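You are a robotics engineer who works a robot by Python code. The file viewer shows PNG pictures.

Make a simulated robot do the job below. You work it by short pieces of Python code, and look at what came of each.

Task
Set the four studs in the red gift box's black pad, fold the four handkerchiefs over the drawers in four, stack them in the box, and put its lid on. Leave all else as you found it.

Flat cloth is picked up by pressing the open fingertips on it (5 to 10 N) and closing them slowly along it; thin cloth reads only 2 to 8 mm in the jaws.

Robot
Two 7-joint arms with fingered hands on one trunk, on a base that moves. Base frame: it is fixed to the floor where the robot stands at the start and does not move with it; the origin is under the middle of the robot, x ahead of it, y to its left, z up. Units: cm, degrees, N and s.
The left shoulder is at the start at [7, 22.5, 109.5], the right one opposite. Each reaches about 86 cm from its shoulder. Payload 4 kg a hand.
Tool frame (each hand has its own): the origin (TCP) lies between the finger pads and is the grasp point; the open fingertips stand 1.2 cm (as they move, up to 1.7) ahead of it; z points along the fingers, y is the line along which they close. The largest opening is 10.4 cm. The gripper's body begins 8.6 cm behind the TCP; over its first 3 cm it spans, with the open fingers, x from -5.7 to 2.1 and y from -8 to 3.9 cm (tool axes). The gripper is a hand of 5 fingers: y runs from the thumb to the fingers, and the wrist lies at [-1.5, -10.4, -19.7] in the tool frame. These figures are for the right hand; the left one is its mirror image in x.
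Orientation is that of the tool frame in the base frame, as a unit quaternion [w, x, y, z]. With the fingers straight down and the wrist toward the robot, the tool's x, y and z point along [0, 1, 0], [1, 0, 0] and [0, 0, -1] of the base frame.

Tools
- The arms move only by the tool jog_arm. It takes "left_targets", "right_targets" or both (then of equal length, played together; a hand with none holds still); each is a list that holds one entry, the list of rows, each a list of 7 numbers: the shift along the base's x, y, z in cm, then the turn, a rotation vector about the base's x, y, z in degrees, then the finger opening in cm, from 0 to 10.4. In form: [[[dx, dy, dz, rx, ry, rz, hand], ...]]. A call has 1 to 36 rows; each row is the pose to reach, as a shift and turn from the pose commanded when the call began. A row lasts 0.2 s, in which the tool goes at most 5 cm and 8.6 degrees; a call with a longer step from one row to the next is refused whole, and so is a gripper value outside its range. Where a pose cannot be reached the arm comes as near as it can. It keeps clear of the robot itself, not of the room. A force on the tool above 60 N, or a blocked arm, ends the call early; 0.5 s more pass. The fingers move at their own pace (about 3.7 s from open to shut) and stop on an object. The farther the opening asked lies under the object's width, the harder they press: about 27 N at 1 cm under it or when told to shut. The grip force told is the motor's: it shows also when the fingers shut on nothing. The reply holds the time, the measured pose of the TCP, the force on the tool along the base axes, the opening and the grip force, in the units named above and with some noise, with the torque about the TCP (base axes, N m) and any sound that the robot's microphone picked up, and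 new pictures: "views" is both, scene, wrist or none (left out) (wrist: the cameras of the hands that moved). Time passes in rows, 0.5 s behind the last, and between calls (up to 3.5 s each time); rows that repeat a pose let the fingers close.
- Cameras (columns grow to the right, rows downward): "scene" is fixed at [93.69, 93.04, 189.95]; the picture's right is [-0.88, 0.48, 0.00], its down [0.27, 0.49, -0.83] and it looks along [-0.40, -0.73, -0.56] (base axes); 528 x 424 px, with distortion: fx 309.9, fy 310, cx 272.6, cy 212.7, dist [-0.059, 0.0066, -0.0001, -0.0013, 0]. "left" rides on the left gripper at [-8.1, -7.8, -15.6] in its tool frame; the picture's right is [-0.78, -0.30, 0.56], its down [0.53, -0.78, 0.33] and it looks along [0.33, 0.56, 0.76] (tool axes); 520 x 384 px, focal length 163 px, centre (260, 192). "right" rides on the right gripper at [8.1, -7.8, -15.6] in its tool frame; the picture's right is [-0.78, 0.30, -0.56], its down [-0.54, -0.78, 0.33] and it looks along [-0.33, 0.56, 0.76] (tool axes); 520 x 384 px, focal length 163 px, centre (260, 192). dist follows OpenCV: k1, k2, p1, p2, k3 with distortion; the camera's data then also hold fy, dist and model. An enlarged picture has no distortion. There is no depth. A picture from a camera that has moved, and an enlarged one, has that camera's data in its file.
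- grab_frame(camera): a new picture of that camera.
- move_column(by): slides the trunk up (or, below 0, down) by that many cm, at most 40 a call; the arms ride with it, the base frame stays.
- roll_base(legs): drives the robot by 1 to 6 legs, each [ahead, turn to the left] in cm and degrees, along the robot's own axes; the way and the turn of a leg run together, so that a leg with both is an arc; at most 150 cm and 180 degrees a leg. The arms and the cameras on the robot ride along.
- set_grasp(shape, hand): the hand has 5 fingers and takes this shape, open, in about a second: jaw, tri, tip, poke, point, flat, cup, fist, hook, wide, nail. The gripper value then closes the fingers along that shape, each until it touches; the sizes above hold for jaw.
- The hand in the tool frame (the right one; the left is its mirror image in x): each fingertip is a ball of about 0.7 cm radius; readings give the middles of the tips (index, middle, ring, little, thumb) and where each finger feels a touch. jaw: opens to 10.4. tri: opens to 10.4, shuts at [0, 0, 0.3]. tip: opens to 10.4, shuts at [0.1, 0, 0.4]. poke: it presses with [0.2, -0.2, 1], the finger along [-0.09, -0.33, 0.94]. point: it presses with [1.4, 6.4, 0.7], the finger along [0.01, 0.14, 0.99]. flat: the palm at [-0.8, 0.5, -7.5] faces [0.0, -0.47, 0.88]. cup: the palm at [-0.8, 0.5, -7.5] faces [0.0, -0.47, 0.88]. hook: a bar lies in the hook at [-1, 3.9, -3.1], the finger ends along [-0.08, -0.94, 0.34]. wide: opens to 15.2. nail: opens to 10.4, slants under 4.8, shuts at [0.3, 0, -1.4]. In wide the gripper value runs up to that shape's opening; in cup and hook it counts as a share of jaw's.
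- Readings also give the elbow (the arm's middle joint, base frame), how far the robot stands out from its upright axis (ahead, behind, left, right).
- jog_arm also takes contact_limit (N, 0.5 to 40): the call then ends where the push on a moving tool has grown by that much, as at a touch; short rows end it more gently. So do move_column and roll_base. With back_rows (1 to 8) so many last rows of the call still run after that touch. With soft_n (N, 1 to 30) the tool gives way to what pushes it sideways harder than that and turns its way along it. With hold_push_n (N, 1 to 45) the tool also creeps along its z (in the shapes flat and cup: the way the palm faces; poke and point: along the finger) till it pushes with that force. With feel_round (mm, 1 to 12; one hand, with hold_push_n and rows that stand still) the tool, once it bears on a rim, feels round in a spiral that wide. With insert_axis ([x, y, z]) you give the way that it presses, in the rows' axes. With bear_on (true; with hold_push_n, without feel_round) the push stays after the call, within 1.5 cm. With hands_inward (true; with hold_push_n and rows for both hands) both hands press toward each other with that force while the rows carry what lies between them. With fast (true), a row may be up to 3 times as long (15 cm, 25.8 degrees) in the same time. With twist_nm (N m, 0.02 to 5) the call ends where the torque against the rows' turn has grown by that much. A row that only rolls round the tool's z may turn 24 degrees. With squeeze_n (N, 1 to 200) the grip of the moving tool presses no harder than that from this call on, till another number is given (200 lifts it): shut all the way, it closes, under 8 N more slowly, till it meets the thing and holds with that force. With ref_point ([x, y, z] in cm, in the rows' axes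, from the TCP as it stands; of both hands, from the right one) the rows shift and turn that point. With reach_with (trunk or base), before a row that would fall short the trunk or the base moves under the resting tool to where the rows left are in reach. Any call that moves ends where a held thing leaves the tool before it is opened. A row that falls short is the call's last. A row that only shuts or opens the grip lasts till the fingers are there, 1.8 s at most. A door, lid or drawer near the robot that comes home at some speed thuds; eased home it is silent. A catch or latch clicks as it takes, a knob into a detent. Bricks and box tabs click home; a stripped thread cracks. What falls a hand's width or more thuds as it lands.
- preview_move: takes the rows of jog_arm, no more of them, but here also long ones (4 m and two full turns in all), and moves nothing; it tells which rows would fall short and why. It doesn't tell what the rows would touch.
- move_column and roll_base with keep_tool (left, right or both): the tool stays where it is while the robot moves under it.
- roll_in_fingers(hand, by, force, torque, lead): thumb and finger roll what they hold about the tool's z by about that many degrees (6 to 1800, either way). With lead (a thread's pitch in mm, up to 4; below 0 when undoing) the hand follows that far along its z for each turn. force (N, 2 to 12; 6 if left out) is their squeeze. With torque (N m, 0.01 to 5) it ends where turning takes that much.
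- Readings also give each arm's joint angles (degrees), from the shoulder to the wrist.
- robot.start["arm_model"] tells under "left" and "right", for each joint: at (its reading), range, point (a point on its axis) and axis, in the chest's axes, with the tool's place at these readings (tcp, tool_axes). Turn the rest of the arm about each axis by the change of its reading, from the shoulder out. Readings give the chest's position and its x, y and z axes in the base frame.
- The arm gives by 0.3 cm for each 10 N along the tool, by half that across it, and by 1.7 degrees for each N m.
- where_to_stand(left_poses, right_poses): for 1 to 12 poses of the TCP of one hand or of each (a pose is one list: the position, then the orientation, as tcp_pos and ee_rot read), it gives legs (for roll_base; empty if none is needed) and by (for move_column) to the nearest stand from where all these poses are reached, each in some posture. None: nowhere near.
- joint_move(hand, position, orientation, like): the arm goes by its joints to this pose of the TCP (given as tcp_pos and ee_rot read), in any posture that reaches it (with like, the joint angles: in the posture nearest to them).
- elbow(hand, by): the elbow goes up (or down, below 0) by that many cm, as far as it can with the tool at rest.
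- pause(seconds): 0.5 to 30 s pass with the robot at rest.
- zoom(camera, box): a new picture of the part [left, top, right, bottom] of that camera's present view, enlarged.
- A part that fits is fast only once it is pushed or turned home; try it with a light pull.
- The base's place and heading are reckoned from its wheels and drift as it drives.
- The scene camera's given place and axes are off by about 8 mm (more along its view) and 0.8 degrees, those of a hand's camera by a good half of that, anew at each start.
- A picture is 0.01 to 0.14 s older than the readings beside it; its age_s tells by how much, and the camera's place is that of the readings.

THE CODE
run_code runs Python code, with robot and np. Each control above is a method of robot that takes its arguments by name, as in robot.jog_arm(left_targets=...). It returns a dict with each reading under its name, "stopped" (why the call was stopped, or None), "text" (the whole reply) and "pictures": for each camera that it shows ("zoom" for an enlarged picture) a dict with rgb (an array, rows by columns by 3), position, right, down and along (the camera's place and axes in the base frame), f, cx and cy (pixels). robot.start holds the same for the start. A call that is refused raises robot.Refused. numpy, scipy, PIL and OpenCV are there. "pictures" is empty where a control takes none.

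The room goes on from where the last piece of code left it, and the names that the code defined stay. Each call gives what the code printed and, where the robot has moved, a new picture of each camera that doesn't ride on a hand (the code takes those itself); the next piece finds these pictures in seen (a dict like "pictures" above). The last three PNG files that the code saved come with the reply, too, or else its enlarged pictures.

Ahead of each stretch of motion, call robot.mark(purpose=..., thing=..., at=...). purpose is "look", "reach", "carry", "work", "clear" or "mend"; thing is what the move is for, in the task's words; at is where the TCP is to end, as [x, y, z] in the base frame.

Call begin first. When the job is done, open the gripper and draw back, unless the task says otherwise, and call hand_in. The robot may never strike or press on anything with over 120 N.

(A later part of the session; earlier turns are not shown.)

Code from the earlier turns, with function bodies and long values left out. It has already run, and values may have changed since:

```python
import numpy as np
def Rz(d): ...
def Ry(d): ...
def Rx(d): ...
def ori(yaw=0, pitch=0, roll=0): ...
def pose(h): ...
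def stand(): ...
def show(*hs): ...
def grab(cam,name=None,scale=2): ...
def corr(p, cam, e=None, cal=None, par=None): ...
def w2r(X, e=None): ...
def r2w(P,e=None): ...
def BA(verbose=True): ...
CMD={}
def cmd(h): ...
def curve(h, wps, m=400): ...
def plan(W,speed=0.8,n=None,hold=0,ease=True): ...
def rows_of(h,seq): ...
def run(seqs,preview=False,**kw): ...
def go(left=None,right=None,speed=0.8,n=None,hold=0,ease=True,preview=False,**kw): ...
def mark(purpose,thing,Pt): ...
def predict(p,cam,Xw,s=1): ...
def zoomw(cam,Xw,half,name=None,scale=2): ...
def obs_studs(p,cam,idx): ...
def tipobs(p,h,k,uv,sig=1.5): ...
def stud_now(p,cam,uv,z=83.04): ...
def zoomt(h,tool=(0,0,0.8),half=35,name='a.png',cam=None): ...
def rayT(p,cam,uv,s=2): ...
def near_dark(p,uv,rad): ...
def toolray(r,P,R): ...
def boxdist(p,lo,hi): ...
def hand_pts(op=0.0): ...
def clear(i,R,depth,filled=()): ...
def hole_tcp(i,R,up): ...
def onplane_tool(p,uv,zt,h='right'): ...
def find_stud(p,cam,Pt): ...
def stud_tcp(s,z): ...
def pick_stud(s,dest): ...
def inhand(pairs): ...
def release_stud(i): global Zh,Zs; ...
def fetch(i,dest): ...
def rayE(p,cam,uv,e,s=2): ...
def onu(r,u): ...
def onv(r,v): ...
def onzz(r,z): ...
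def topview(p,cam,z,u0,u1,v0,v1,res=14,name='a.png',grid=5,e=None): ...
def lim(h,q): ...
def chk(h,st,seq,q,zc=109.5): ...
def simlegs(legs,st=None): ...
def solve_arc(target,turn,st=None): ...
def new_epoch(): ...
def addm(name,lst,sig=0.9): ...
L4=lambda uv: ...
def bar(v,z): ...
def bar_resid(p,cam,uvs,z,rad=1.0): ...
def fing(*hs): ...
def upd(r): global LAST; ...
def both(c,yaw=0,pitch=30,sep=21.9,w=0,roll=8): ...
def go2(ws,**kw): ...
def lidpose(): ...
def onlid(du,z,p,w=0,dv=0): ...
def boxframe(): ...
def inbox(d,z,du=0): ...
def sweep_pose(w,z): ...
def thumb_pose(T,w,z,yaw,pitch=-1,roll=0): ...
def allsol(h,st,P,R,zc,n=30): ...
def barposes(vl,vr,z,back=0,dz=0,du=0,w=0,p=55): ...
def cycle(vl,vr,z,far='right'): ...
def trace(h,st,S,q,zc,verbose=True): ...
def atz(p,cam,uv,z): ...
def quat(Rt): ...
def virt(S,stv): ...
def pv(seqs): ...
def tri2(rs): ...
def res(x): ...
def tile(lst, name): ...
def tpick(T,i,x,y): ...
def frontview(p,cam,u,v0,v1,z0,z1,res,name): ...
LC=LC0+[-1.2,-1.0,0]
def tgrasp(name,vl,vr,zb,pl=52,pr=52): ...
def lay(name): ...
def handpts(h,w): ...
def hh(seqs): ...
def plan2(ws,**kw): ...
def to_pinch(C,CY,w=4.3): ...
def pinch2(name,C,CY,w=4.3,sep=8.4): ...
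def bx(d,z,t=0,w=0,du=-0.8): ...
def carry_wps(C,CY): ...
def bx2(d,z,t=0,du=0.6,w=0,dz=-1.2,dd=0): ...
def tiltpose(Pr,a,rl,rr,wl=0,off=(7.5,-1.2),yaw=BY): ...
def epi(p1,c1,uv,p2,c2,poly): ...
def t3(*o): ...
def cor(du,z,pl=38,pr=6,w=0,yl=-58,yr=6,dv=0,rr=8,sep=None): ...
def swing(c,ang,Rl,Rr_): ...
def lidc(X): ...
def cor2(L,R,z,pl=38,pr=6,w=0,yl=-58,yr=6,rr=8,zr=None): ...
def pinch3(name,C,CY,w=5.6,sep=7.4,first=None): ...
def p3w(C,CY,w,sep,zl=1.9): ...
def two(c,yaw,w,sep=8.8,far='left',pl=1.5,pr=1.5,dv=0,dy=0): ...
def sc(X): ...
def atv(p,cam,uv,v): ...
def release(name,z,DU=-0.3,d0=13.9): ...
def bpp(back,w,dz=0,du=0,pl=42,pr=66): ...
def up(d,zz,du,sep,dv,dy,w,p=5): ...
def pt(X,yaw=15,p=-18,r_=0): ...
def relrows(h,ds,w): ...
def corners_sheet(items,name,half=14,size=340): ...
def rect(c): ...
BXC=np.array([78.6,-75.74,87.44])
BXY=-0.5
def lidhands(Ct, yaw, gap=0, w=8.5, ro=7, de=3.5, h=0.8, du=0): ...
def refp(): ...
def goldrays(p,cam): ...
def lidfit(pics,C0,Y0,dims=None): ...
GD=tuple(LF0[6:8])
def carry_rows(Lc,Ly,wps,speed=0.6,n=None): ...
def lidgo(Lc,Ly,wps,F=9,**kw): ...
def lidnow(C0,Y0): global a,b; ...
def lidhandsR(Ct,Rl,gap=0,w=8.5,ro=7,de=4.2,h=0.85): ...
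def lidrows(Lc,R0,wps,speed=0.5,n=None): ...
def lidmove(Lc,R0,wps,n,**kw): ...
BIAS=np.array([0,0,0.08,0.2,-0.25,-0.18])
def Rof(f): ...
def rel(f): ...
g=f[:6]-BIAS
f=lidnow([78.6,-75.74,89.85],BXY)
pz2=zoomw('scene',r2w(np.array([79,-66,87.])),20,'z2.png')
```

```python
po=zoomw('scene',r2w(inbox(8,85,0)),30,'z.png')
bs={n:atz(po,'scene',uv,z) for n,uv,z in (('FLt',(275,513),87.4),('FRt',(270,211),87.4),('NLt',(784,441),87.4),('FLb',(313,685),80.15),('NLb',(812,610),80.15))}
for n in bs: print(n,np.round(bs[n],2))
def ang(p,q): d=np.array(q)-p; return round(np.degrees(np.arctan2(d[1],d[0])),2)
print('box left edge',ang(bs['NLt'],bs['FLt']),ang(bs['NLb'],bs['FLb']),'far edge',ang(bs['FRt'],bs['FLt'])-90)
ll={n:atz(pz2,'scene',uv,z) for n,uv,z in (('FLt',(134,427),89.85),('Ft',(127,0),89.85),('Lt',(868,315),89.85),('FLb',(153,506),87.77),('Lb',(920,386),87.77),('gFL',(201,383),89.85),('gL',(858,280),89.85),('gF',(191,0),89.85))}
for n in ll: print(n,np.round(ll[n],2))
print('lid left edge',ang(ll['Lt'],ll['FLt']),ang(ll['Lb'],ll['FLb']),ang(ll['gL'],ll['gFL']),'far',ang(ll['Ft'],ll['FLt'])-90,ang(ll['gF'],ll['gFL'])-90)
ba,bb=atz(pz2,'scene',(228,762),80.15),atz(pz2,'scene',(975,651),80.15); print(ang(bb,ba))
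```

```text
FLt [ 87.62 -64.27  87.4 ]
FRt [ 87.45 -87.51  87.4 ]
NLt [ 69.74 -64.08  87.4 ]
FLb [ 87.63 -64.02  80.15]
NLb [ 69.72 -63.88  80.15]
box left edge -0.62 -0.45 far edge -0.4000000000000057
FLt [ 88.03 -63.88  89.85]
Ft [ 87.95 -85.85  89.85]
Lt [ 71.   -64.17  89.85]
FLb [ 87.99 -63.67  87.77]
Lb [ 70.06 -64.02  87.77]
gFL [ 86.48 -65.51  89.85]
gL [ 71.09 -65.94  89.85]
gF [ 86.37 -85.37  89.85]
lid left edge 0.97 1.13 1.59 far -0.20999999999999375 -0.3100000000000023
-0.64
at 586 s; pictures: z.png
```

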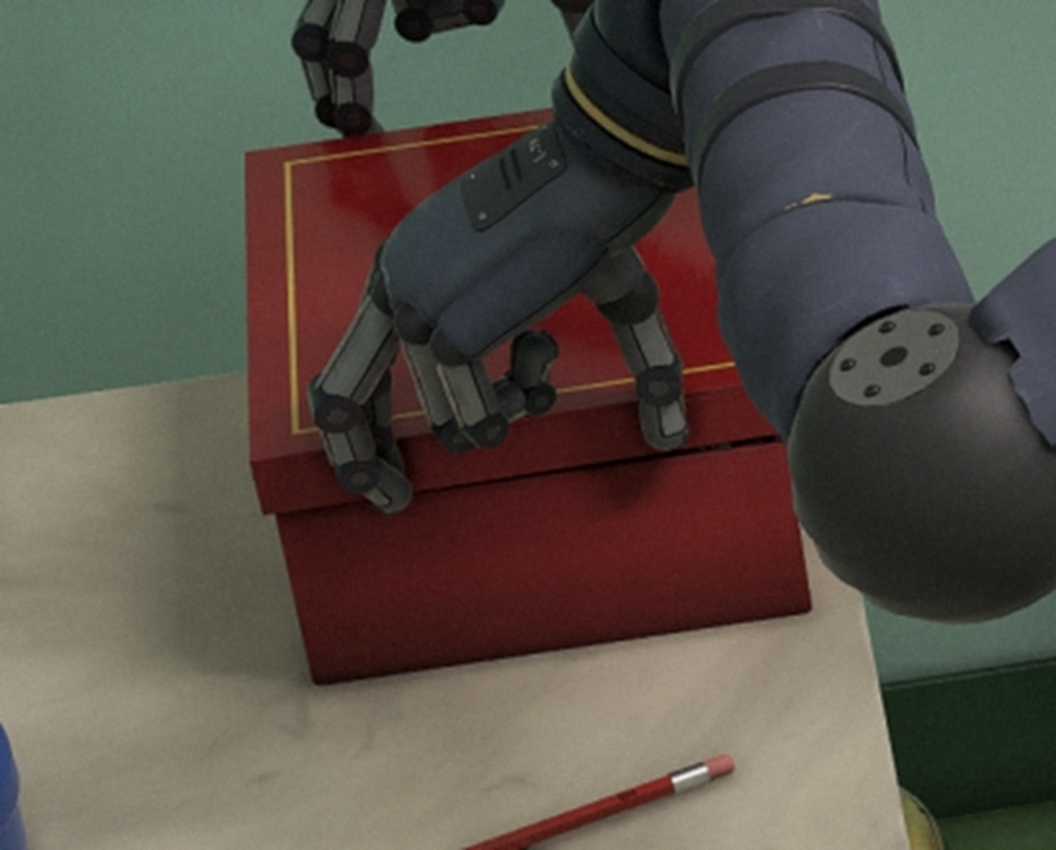

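```python
Lc=np.array([78.6,-75.8,89.85]); R0=Rz(-0.35)@Ry(1.0)
r=lidmove(Lc,R0,[((78.6,-75.75,89.7),Rz(-0.5)),((78.6,-75.75,88.8),Rz(-0.5)),((78.6,-75.75,87.9),Rz(-0.5))],12,contact_limit=5)
f=lidnow([78.6,-75.74,88],BXY); print(f[:6]-BIAS,rel(f))
pz2=zoomw('scene',r2w(np.array([79,-68,86.])),26,'z2.png')
```

```text
t 588.3 stopped None stand [ 32.9  -60.82  12.6 ] chest z 116.08
  left [ 78.73 -63.24  87.47] ypr [ 4.5  0.  -6.7] w 8.21 grip 0.6 F [-0.83 14.35 -0.4 ] q [70.2, 6.0, -88.9, 107.6, 33.6, -90.2, 93.3]
  right [ 78.63 -88.27  87.6 ] ypr [-5.4  0.   6.2] w 8.51 grip 1.1 F [ -1.75 -12.34   0.  ] q [53.5, 97.6, -78.1, 138.4, 36.4, -52.9, 82.6]
['left_touch: [[-0.78, 4.91, 0.1], -, -, -, [0.0, -4.86, -0.24]]', 'right_touch: [[0.93, 4.85, 0.15], -, -, -, [0.13, -4.66, -0.1]]']
left [[-0.42, 4.95, 0.3], [0.61, -4.75, 0.23]]
right [[0.38, 4.74, 0.37], [-0.46, -4.64, 0.24]]
lid (array([ 78.58, -75.71,  87.94,  -0.42,  -1.19,  -0.13]), 0.088, [2810, 2880])
[ 78.58 -75.71  87.86  -0.62  -0.94   0.05] [-0.1   0.05  0.41]
at 588 s; pictures: scene, a.png, b.png, z2.png
```

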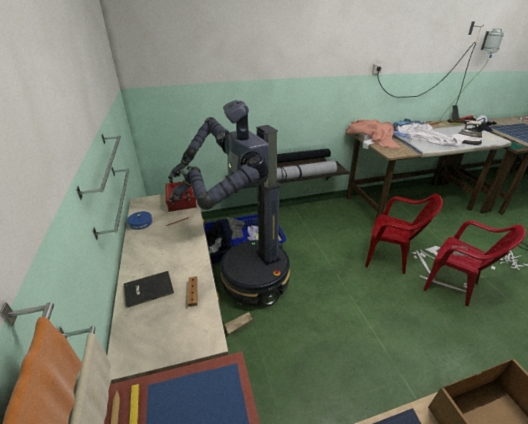

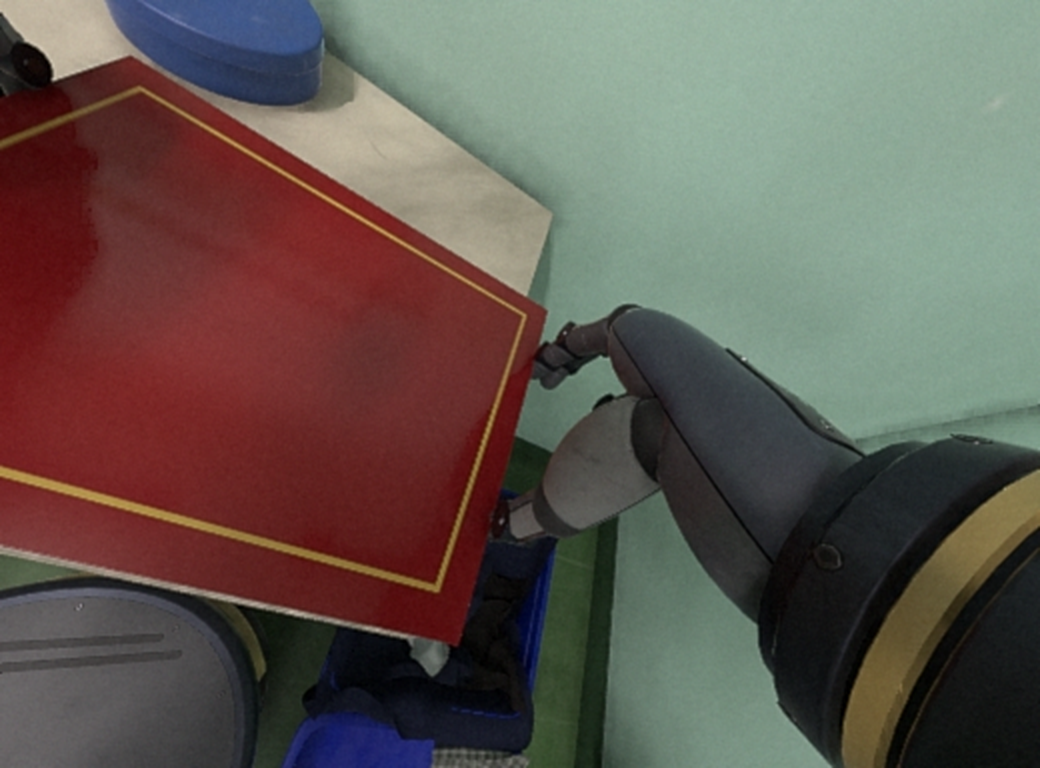

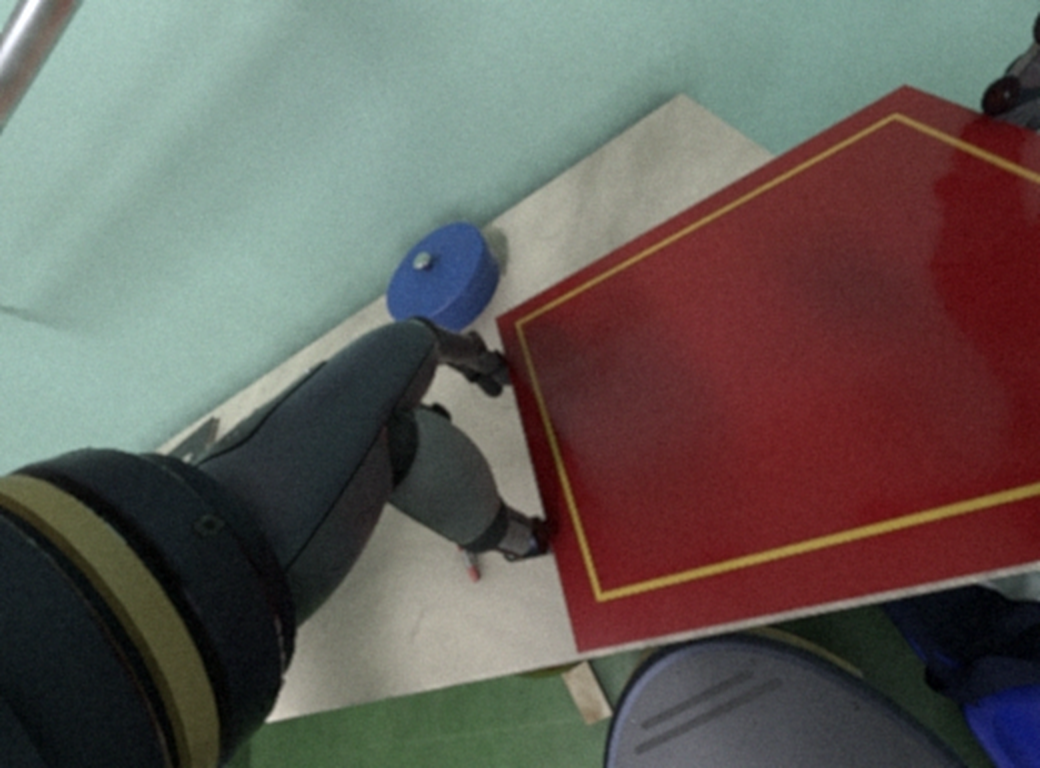

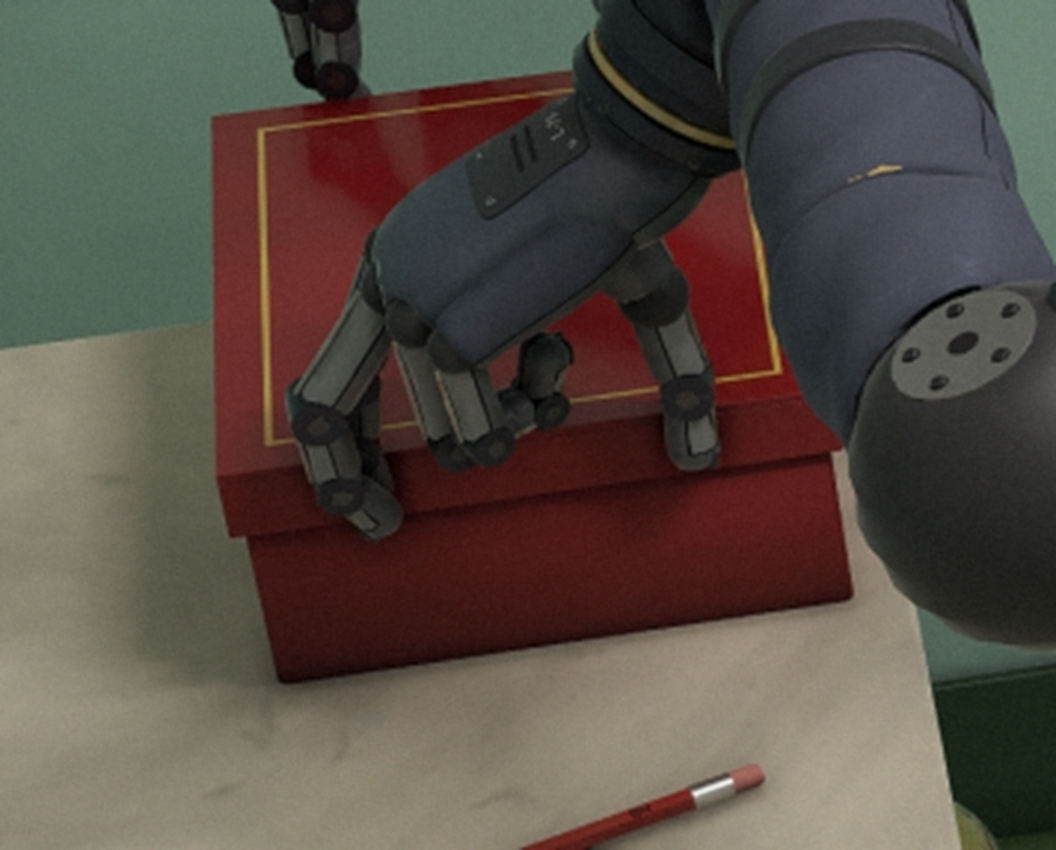

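```python
mark('work','lid',pose('right')[0]-[0,0,0.3])
r=lidmove([78.6,-75.75,87.9],Rz(-0.5),[((78.6,-75.75,87.3),Rz(-0.5))],6,contact_limit=6)
f=lidnow([78.6,-75.74,87.7],BXY); print(f[:6]-BIAS,rel(f))
print([l for l in r['text'].split('\n') if not any(k in l for k in ('left_','right_','chest','joints'))])
```

```text
t 589.7 stopped None stand [ 32.9  -60.82  12.6 ] chest z 116.1
  left [ 78.75 -63.15  87.06] ypr [ 4.7  0.1 -6.8] w 8.21 grip 1.0 F [-1.13 16.73  2.3 ] q [69.7, 6.2, -89.3, 107.3, 32.9, -89.7, 93.3]
  right [ 78.62 -88.38  87.18] ypr [-5.5  0.2  6.1] w 8.51 grip 0.9 F [ -1.28 -15.     4.  ] q [53.0, 97.3, -78.7, 138.0, 35.0, -52.5, 83.4]
['left_touch: [[-0.78, 4.93, 0.14], -, -, -, [0.04, -4.89, -0.27]]', 'right_touch: [[0.83, 4.76, 0.15], -, -, -, [0.01, -4.7, -0.08]]']
left [[-0.42, 4.95, 0.3], [0.61, -4.75, 0.23]]
right [[0.38, 4.74, 0.37], [-0.59, -4.57, 0.3]]
lid (array([ 78.6 , -75.74,  87.82,  -0.44,   0.49,  -0.16]), 0.086, [2749, 2890])
[ 78.6  -75.74  87.74  -0.64   0.74   0.02] [-0.08  0.02  0.7 ]
['clock: 589.7', 'trunk travel left (down, up): [-65.6, 28.4]', 'robot x, y, heading: [19.42, -66.37, 0.5]', 'stands out: [52.0, 27.0, 31.0, 62.0]']
at 590 s; pictures: scene, a.png, b.png
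```

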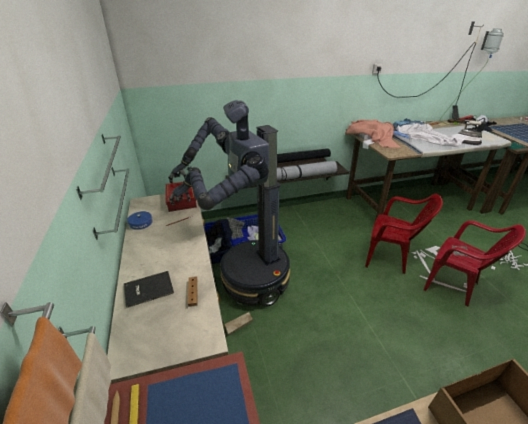

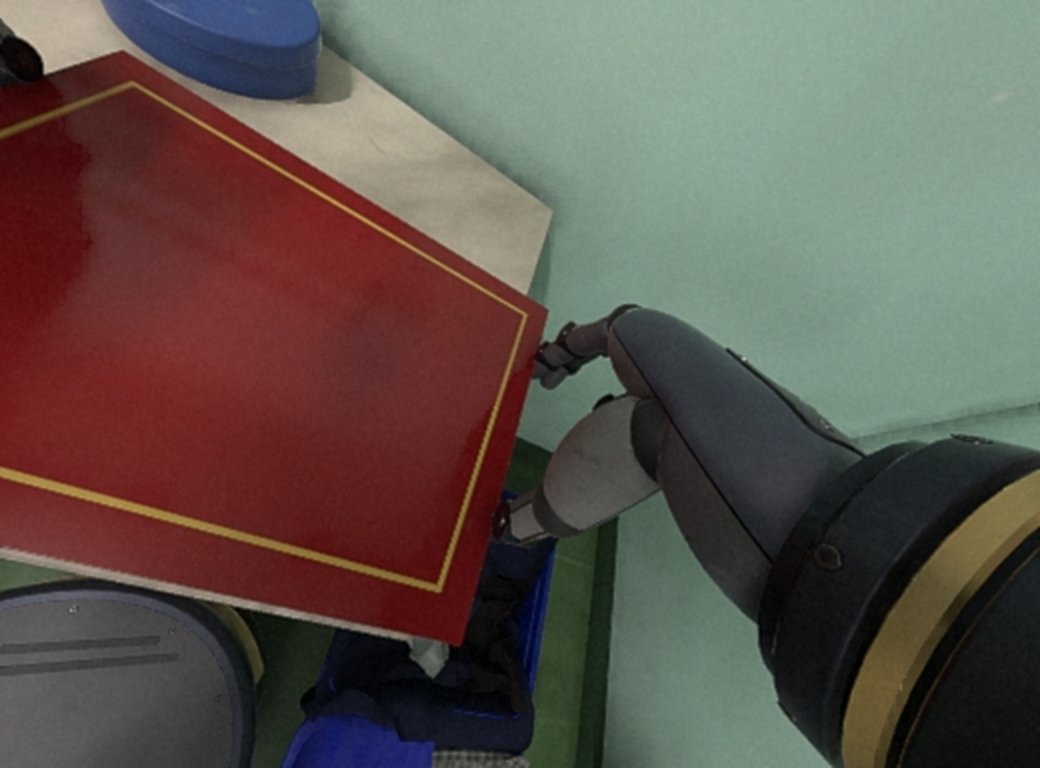

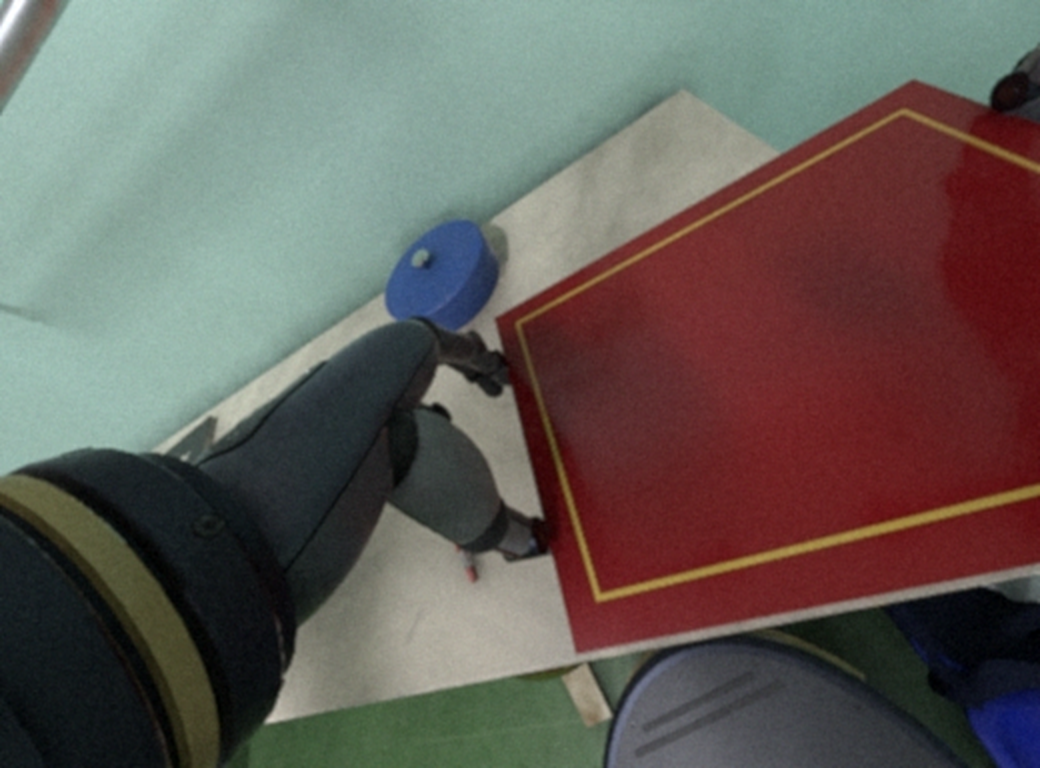

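```python
CMD.clear()
(Pl,Rl,_),(Pr,Rr,_)=cmd('left'),cmd('right')
def top(z,inn): return ((np.array([78.6,-63.6-inn,z]),ori(2,0,-3),8.5),(np.array([78.6,-87.9+inn,z]),ori(-3,0,3),8.5))
W=[((Pl+[0,1.6,0.1],Rl,8.5),(Pr+[0,-1.6,0.1],Rr,8.5)),((Pl+[0,1.5,2.8],Rl,8.5),(Pr+[0,-1.5,2.8],Rr,8.5)),top(90.8,1.2),top(90.2,3.0),top(89.3,3.2)]
s=plan2(W,n=14); t=pv(s); print(t,hh(s).min()); assert t.startswith('every')
mark('work','lid',W[-1][1][0])
r=run(s); show('left','right')
if not r['stopped']:
    r=go2([((None,None,None),(None,None,None))],n=7,hold_push_n=12); show('left','right')
    print([l for l in r['text'].split('\n') if 'touch' in l or not any(k in l for k in ('left_','right_','chest','joints'))])
f=lidnow([78.6,-75.74,87.7],BXY); print(f[:6]-BIAS)
pz2=zoomw('scene',r2w(np.array([79,-68,86.])),26,'z2.png')
```

```text
every row is in reach 0.1
t 592.8 stopped None stand [ 32.9  -60.82  12.6 ] chest z 116.1
  left [ 78.37 -67.48  89.22] ypr [ 1.  -0.2 -3.4] w 8.62 grip 0.0 F [ 0.46 -0.72  0.2 ] q [73.5, -2.3, -89.1, 102.0, 37.2, -92.4, 90.8]
  right [ 78.47 -83.85  89.21] ypr [-2.  -0.2  3.8] w 8.7 grip 0.2 F [-0.01  0.51  0.6 ] q [57.8, 89.4, -76.2, 141.7, 39.1, -65.2, 81.0]
t 594.7 stopped None stand [ 32.9  -60.82  12.6 ] chest z 116.1
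  left [ 78.41 -67.45  88.8 ] ypr [ 1.2  1.1 -3.4] w 8.51 grip 0.1 F [-0.27  0.76 11.8 ] q [72.9, -2.4, -89.9, 101.8, 35.5, -92.0, 91.3]
  right [ 78.46 -83.82  88.86] ypr [-2.1  1.1  3.5] w 8.32 grip 0.1 F [-1.21 -0.57 11.6 ] q [56.7, 89.2, -77.0, 141.8, 35.5, -64.9, 82.6]
['clock: 594.7', 'left_touch: [-, [1.35, 5.1, 1.08], -, -, [0.4, -5.51, 1.04]]', 'right_touch: [-, [-1.35, 5.02, 1.14], -, -, -]', 'trunk travel left (down, up): [-65.6, 28.4]', 'robot x, y, heading: [19.42, -66.37, 0.5]', 'stands out: [50.0, 27.0, 31.0, 62.0]']
lid (array([ 78.62, -75.73,  87.75,   0.17,   0.34,  -0.17]), 0.081, [1970, 2084])
[ 78.62 -75.73  87.67  -0.03   0.59   0.01]
at 595 s; pictures: scene, a.png, b.png, z2.png
```

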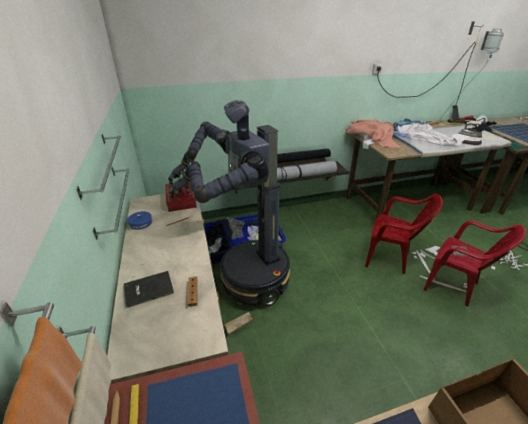

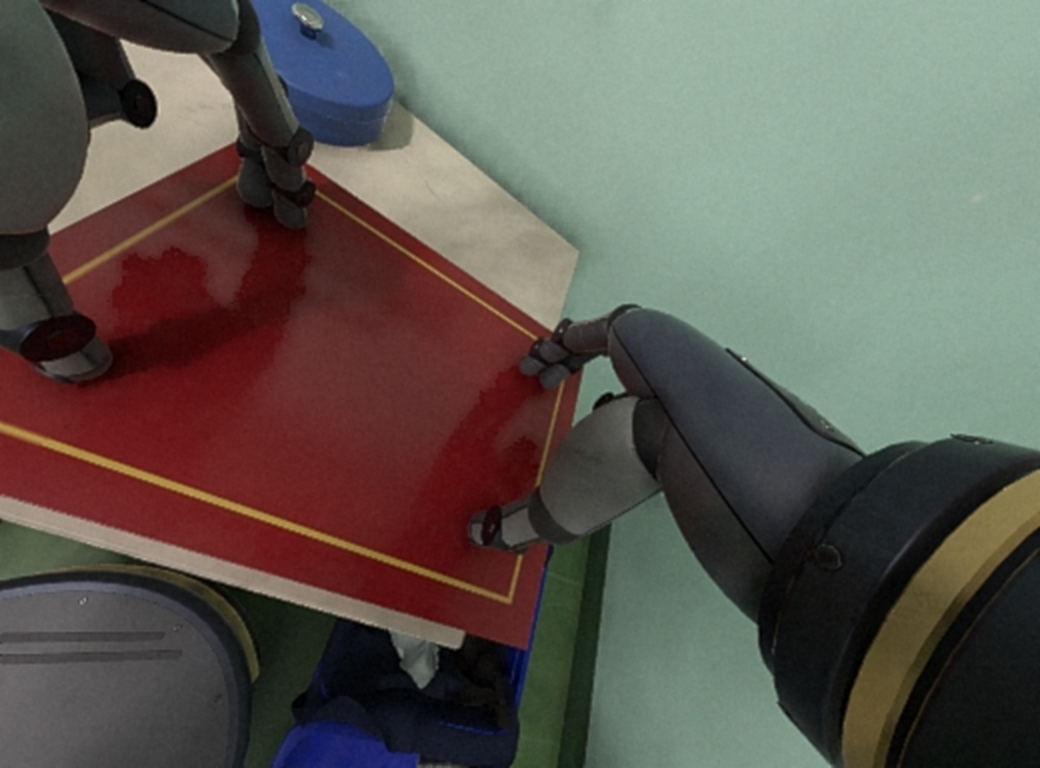

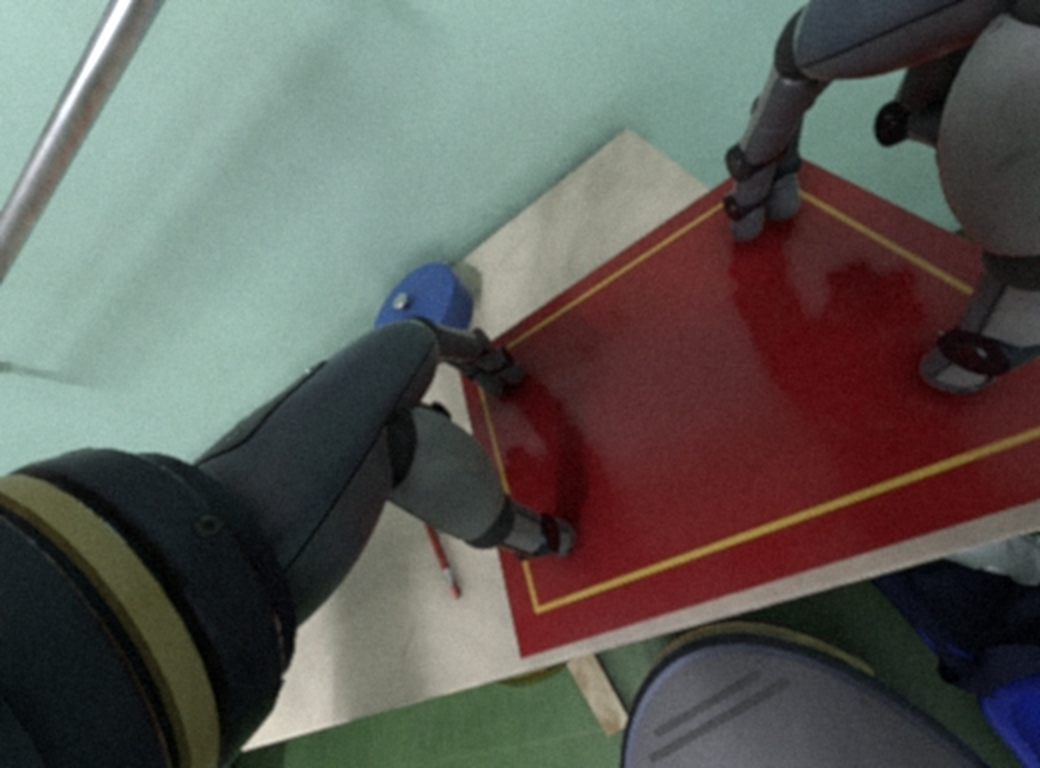

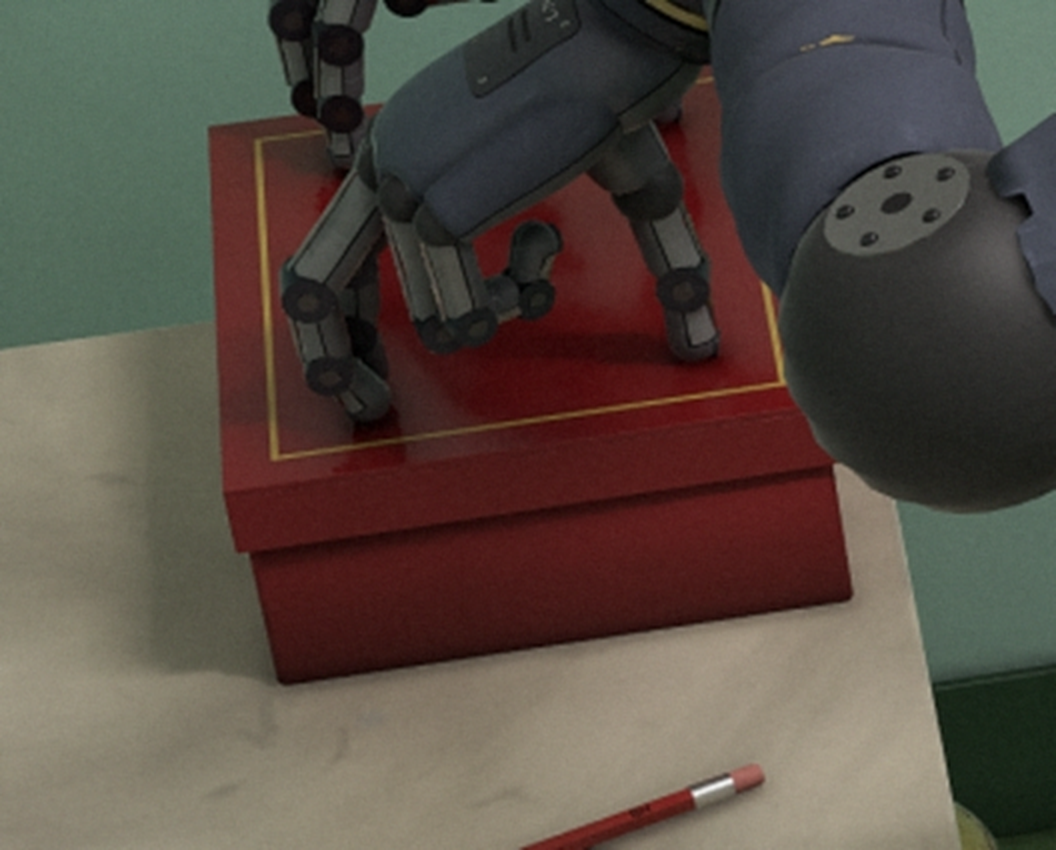

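```python
CMD.clear()
(Pl,Rl,_),(Pr,Rr,_)=cmd('left'),cmd('right')
W=[((Pl+[0.3,0.8,3],Rl,8.8),(Pr+[0.8,-0.8,3],ori(2,0,3),8.8)),((np.array([76,-54,100.]),ori(-10,5,-3),10.2),(np.array([81,-92,100.]),ori(18,0,3),10.2)),((np.array([73,-46,103.]),ori(-18,8,-3),10.2),(np.array([80,-96,103.]),ori(26,0,3),10.2))]
s=plan2(W,speed=0.6); t=pv(s); print(t,hh(s)[:5])
if t.startswith('every'):
    mark('clear','lid',W[-1][1][0])
    r=run(s); show('left','right')
    pz2=zoomw('scene',r2w(np.array([79,-68,86.])),26,'z2.png')
    a=grab('right','a.png',2); b=grab('left','b.png',2)
```

```text
every row is in reach [ 0.2  0.3  2.3  6.6 11.2]
t 597.6 stopped None stand [ 32.9  -60.82  12.6 ] chest z 116.03
  left [ 73.01 -46.13 102.38] ypr [-18.1   6.5  -2.9] w 9.99 grip 0.1 F [-0.88 -0.19 -0.1 ] q [80.9, 45.0, -69.4, 137.0, 59.7, -79.8, 60.5]
  right [ 80.02 -96.   102.39] ypr [26.  -1.4  3.5] w 9.84 grip 0.0 F [-0.43  0.11  0.2 ] q [69.5, 109.4, -62.8, 120.4, 103.5, -57.7, -0.4]
at 598 s; pictures: scene, z2.png, a.png, b.png
```

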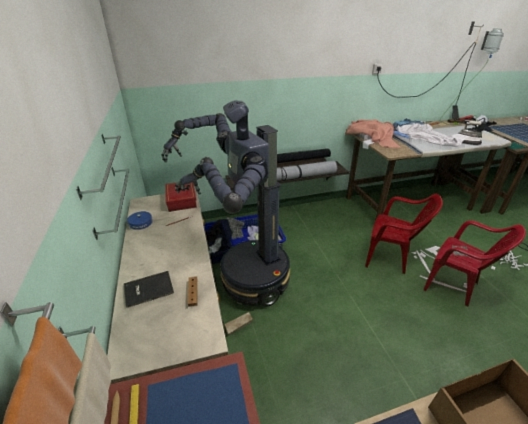

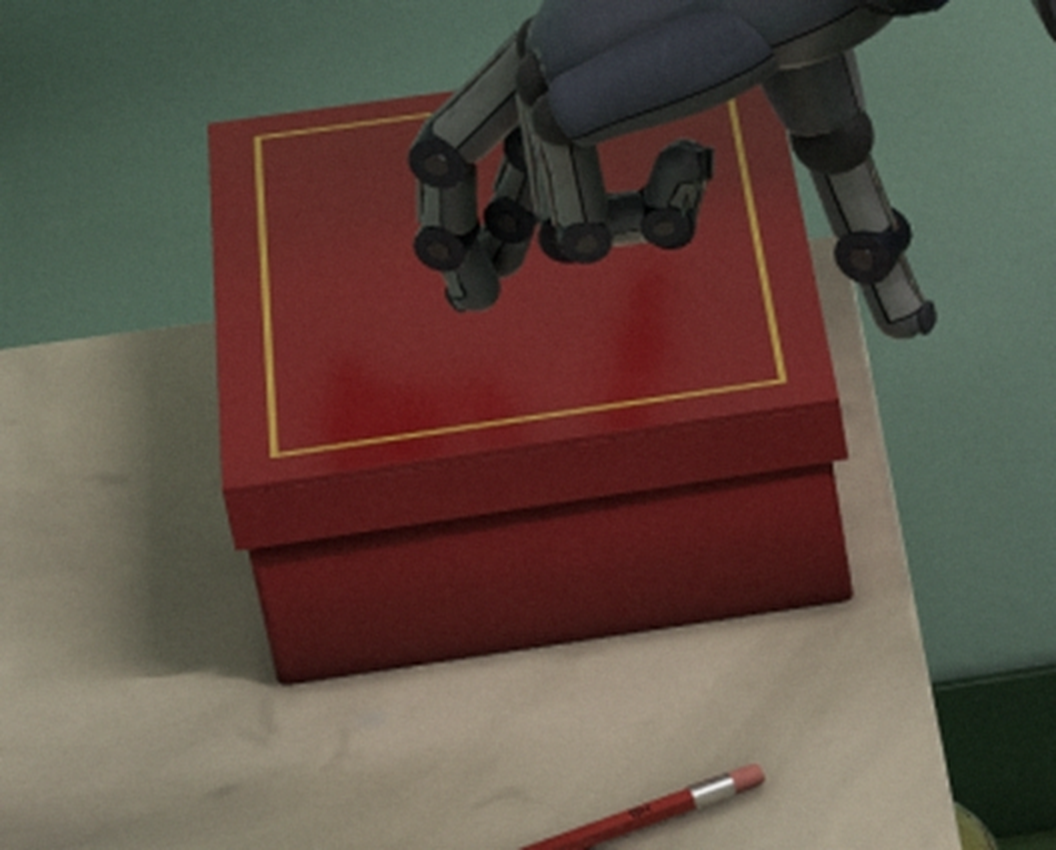

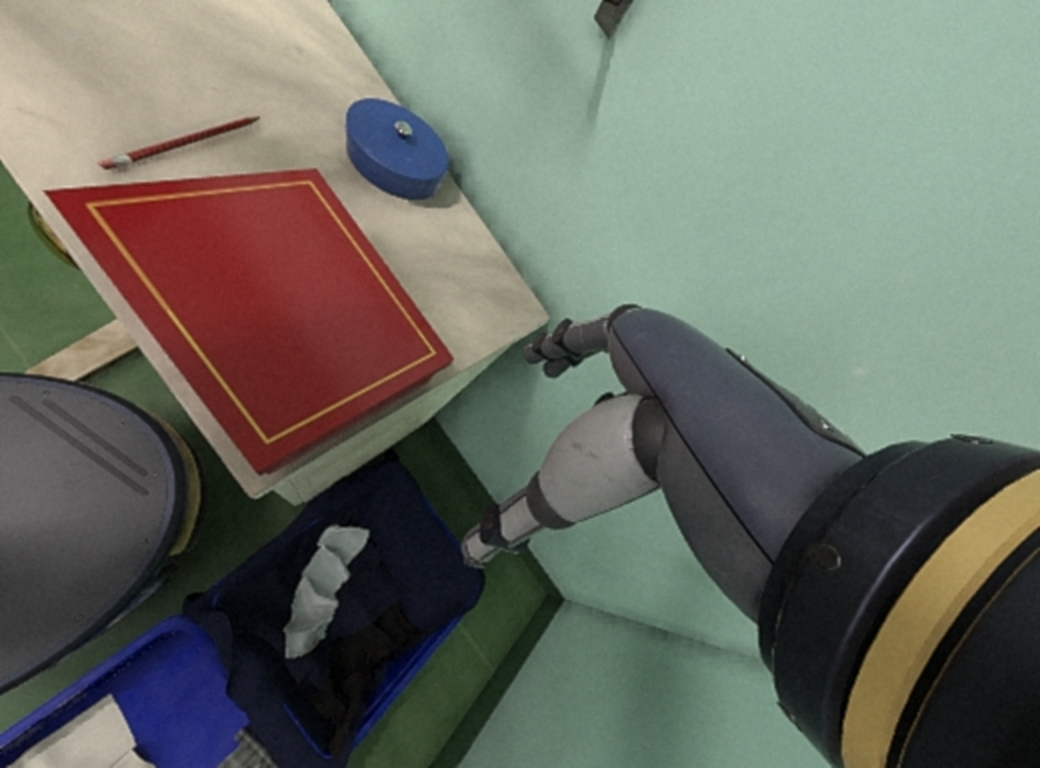

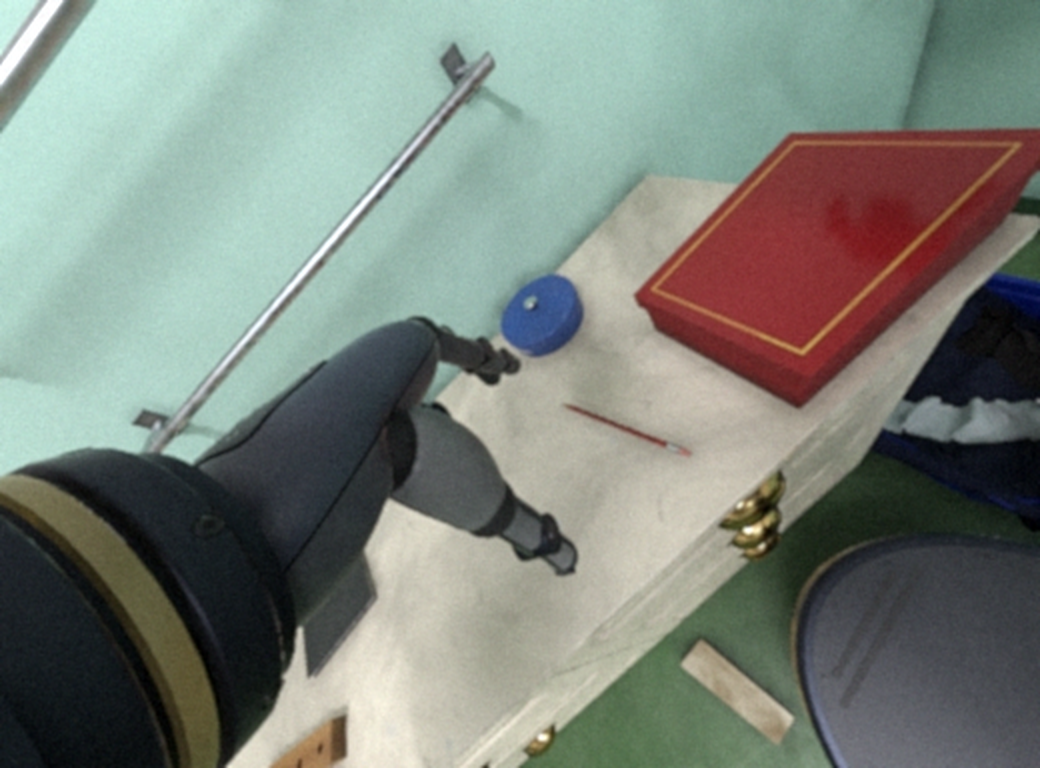

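```python
pz=zoomw('scene',r2w(LC+[2,0,1]),36,'z.png')
print('before: tip',np.round(atz(pz,'scene',(575,163),80.5),1),'eraser',np.round(atz(pz,'scene',(972,22),80.5),1))
print('now',t3((a,'right',(260,118)),(b,'left',(563,405))),t3((a,'right',(99,165)),(b,'left',(692,455))))
print(lidfit([(a,'right'),(b,'left')],[78.6,-75.74,87.7],BXY,GD))
```

```text
before: tip [ 90.1 -48.4  80.5] eraser [ 73.6 -54.1  80.5]
now (array([ 89.94, -48.31,  80.02]), [0.12, 0.12]) (array([ 73.29, -54.27,  80.42]), [0.05, 0.05])
(array([ 78.66, -75.78,  87.75,   0.2 ,  -0.04,  -0.13]), 0.105, [1336, 1023])
at 598 s; pictures: z.png
```

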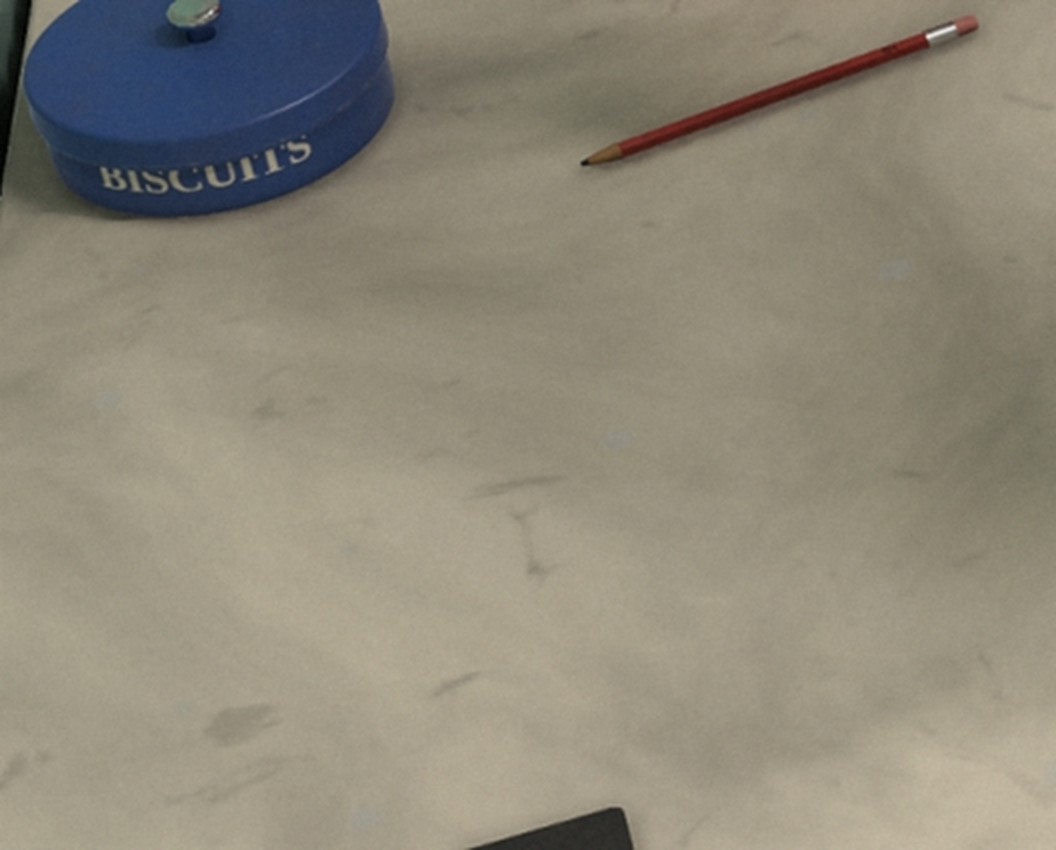

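Request:
hand_in()

```text
Handed in.
```

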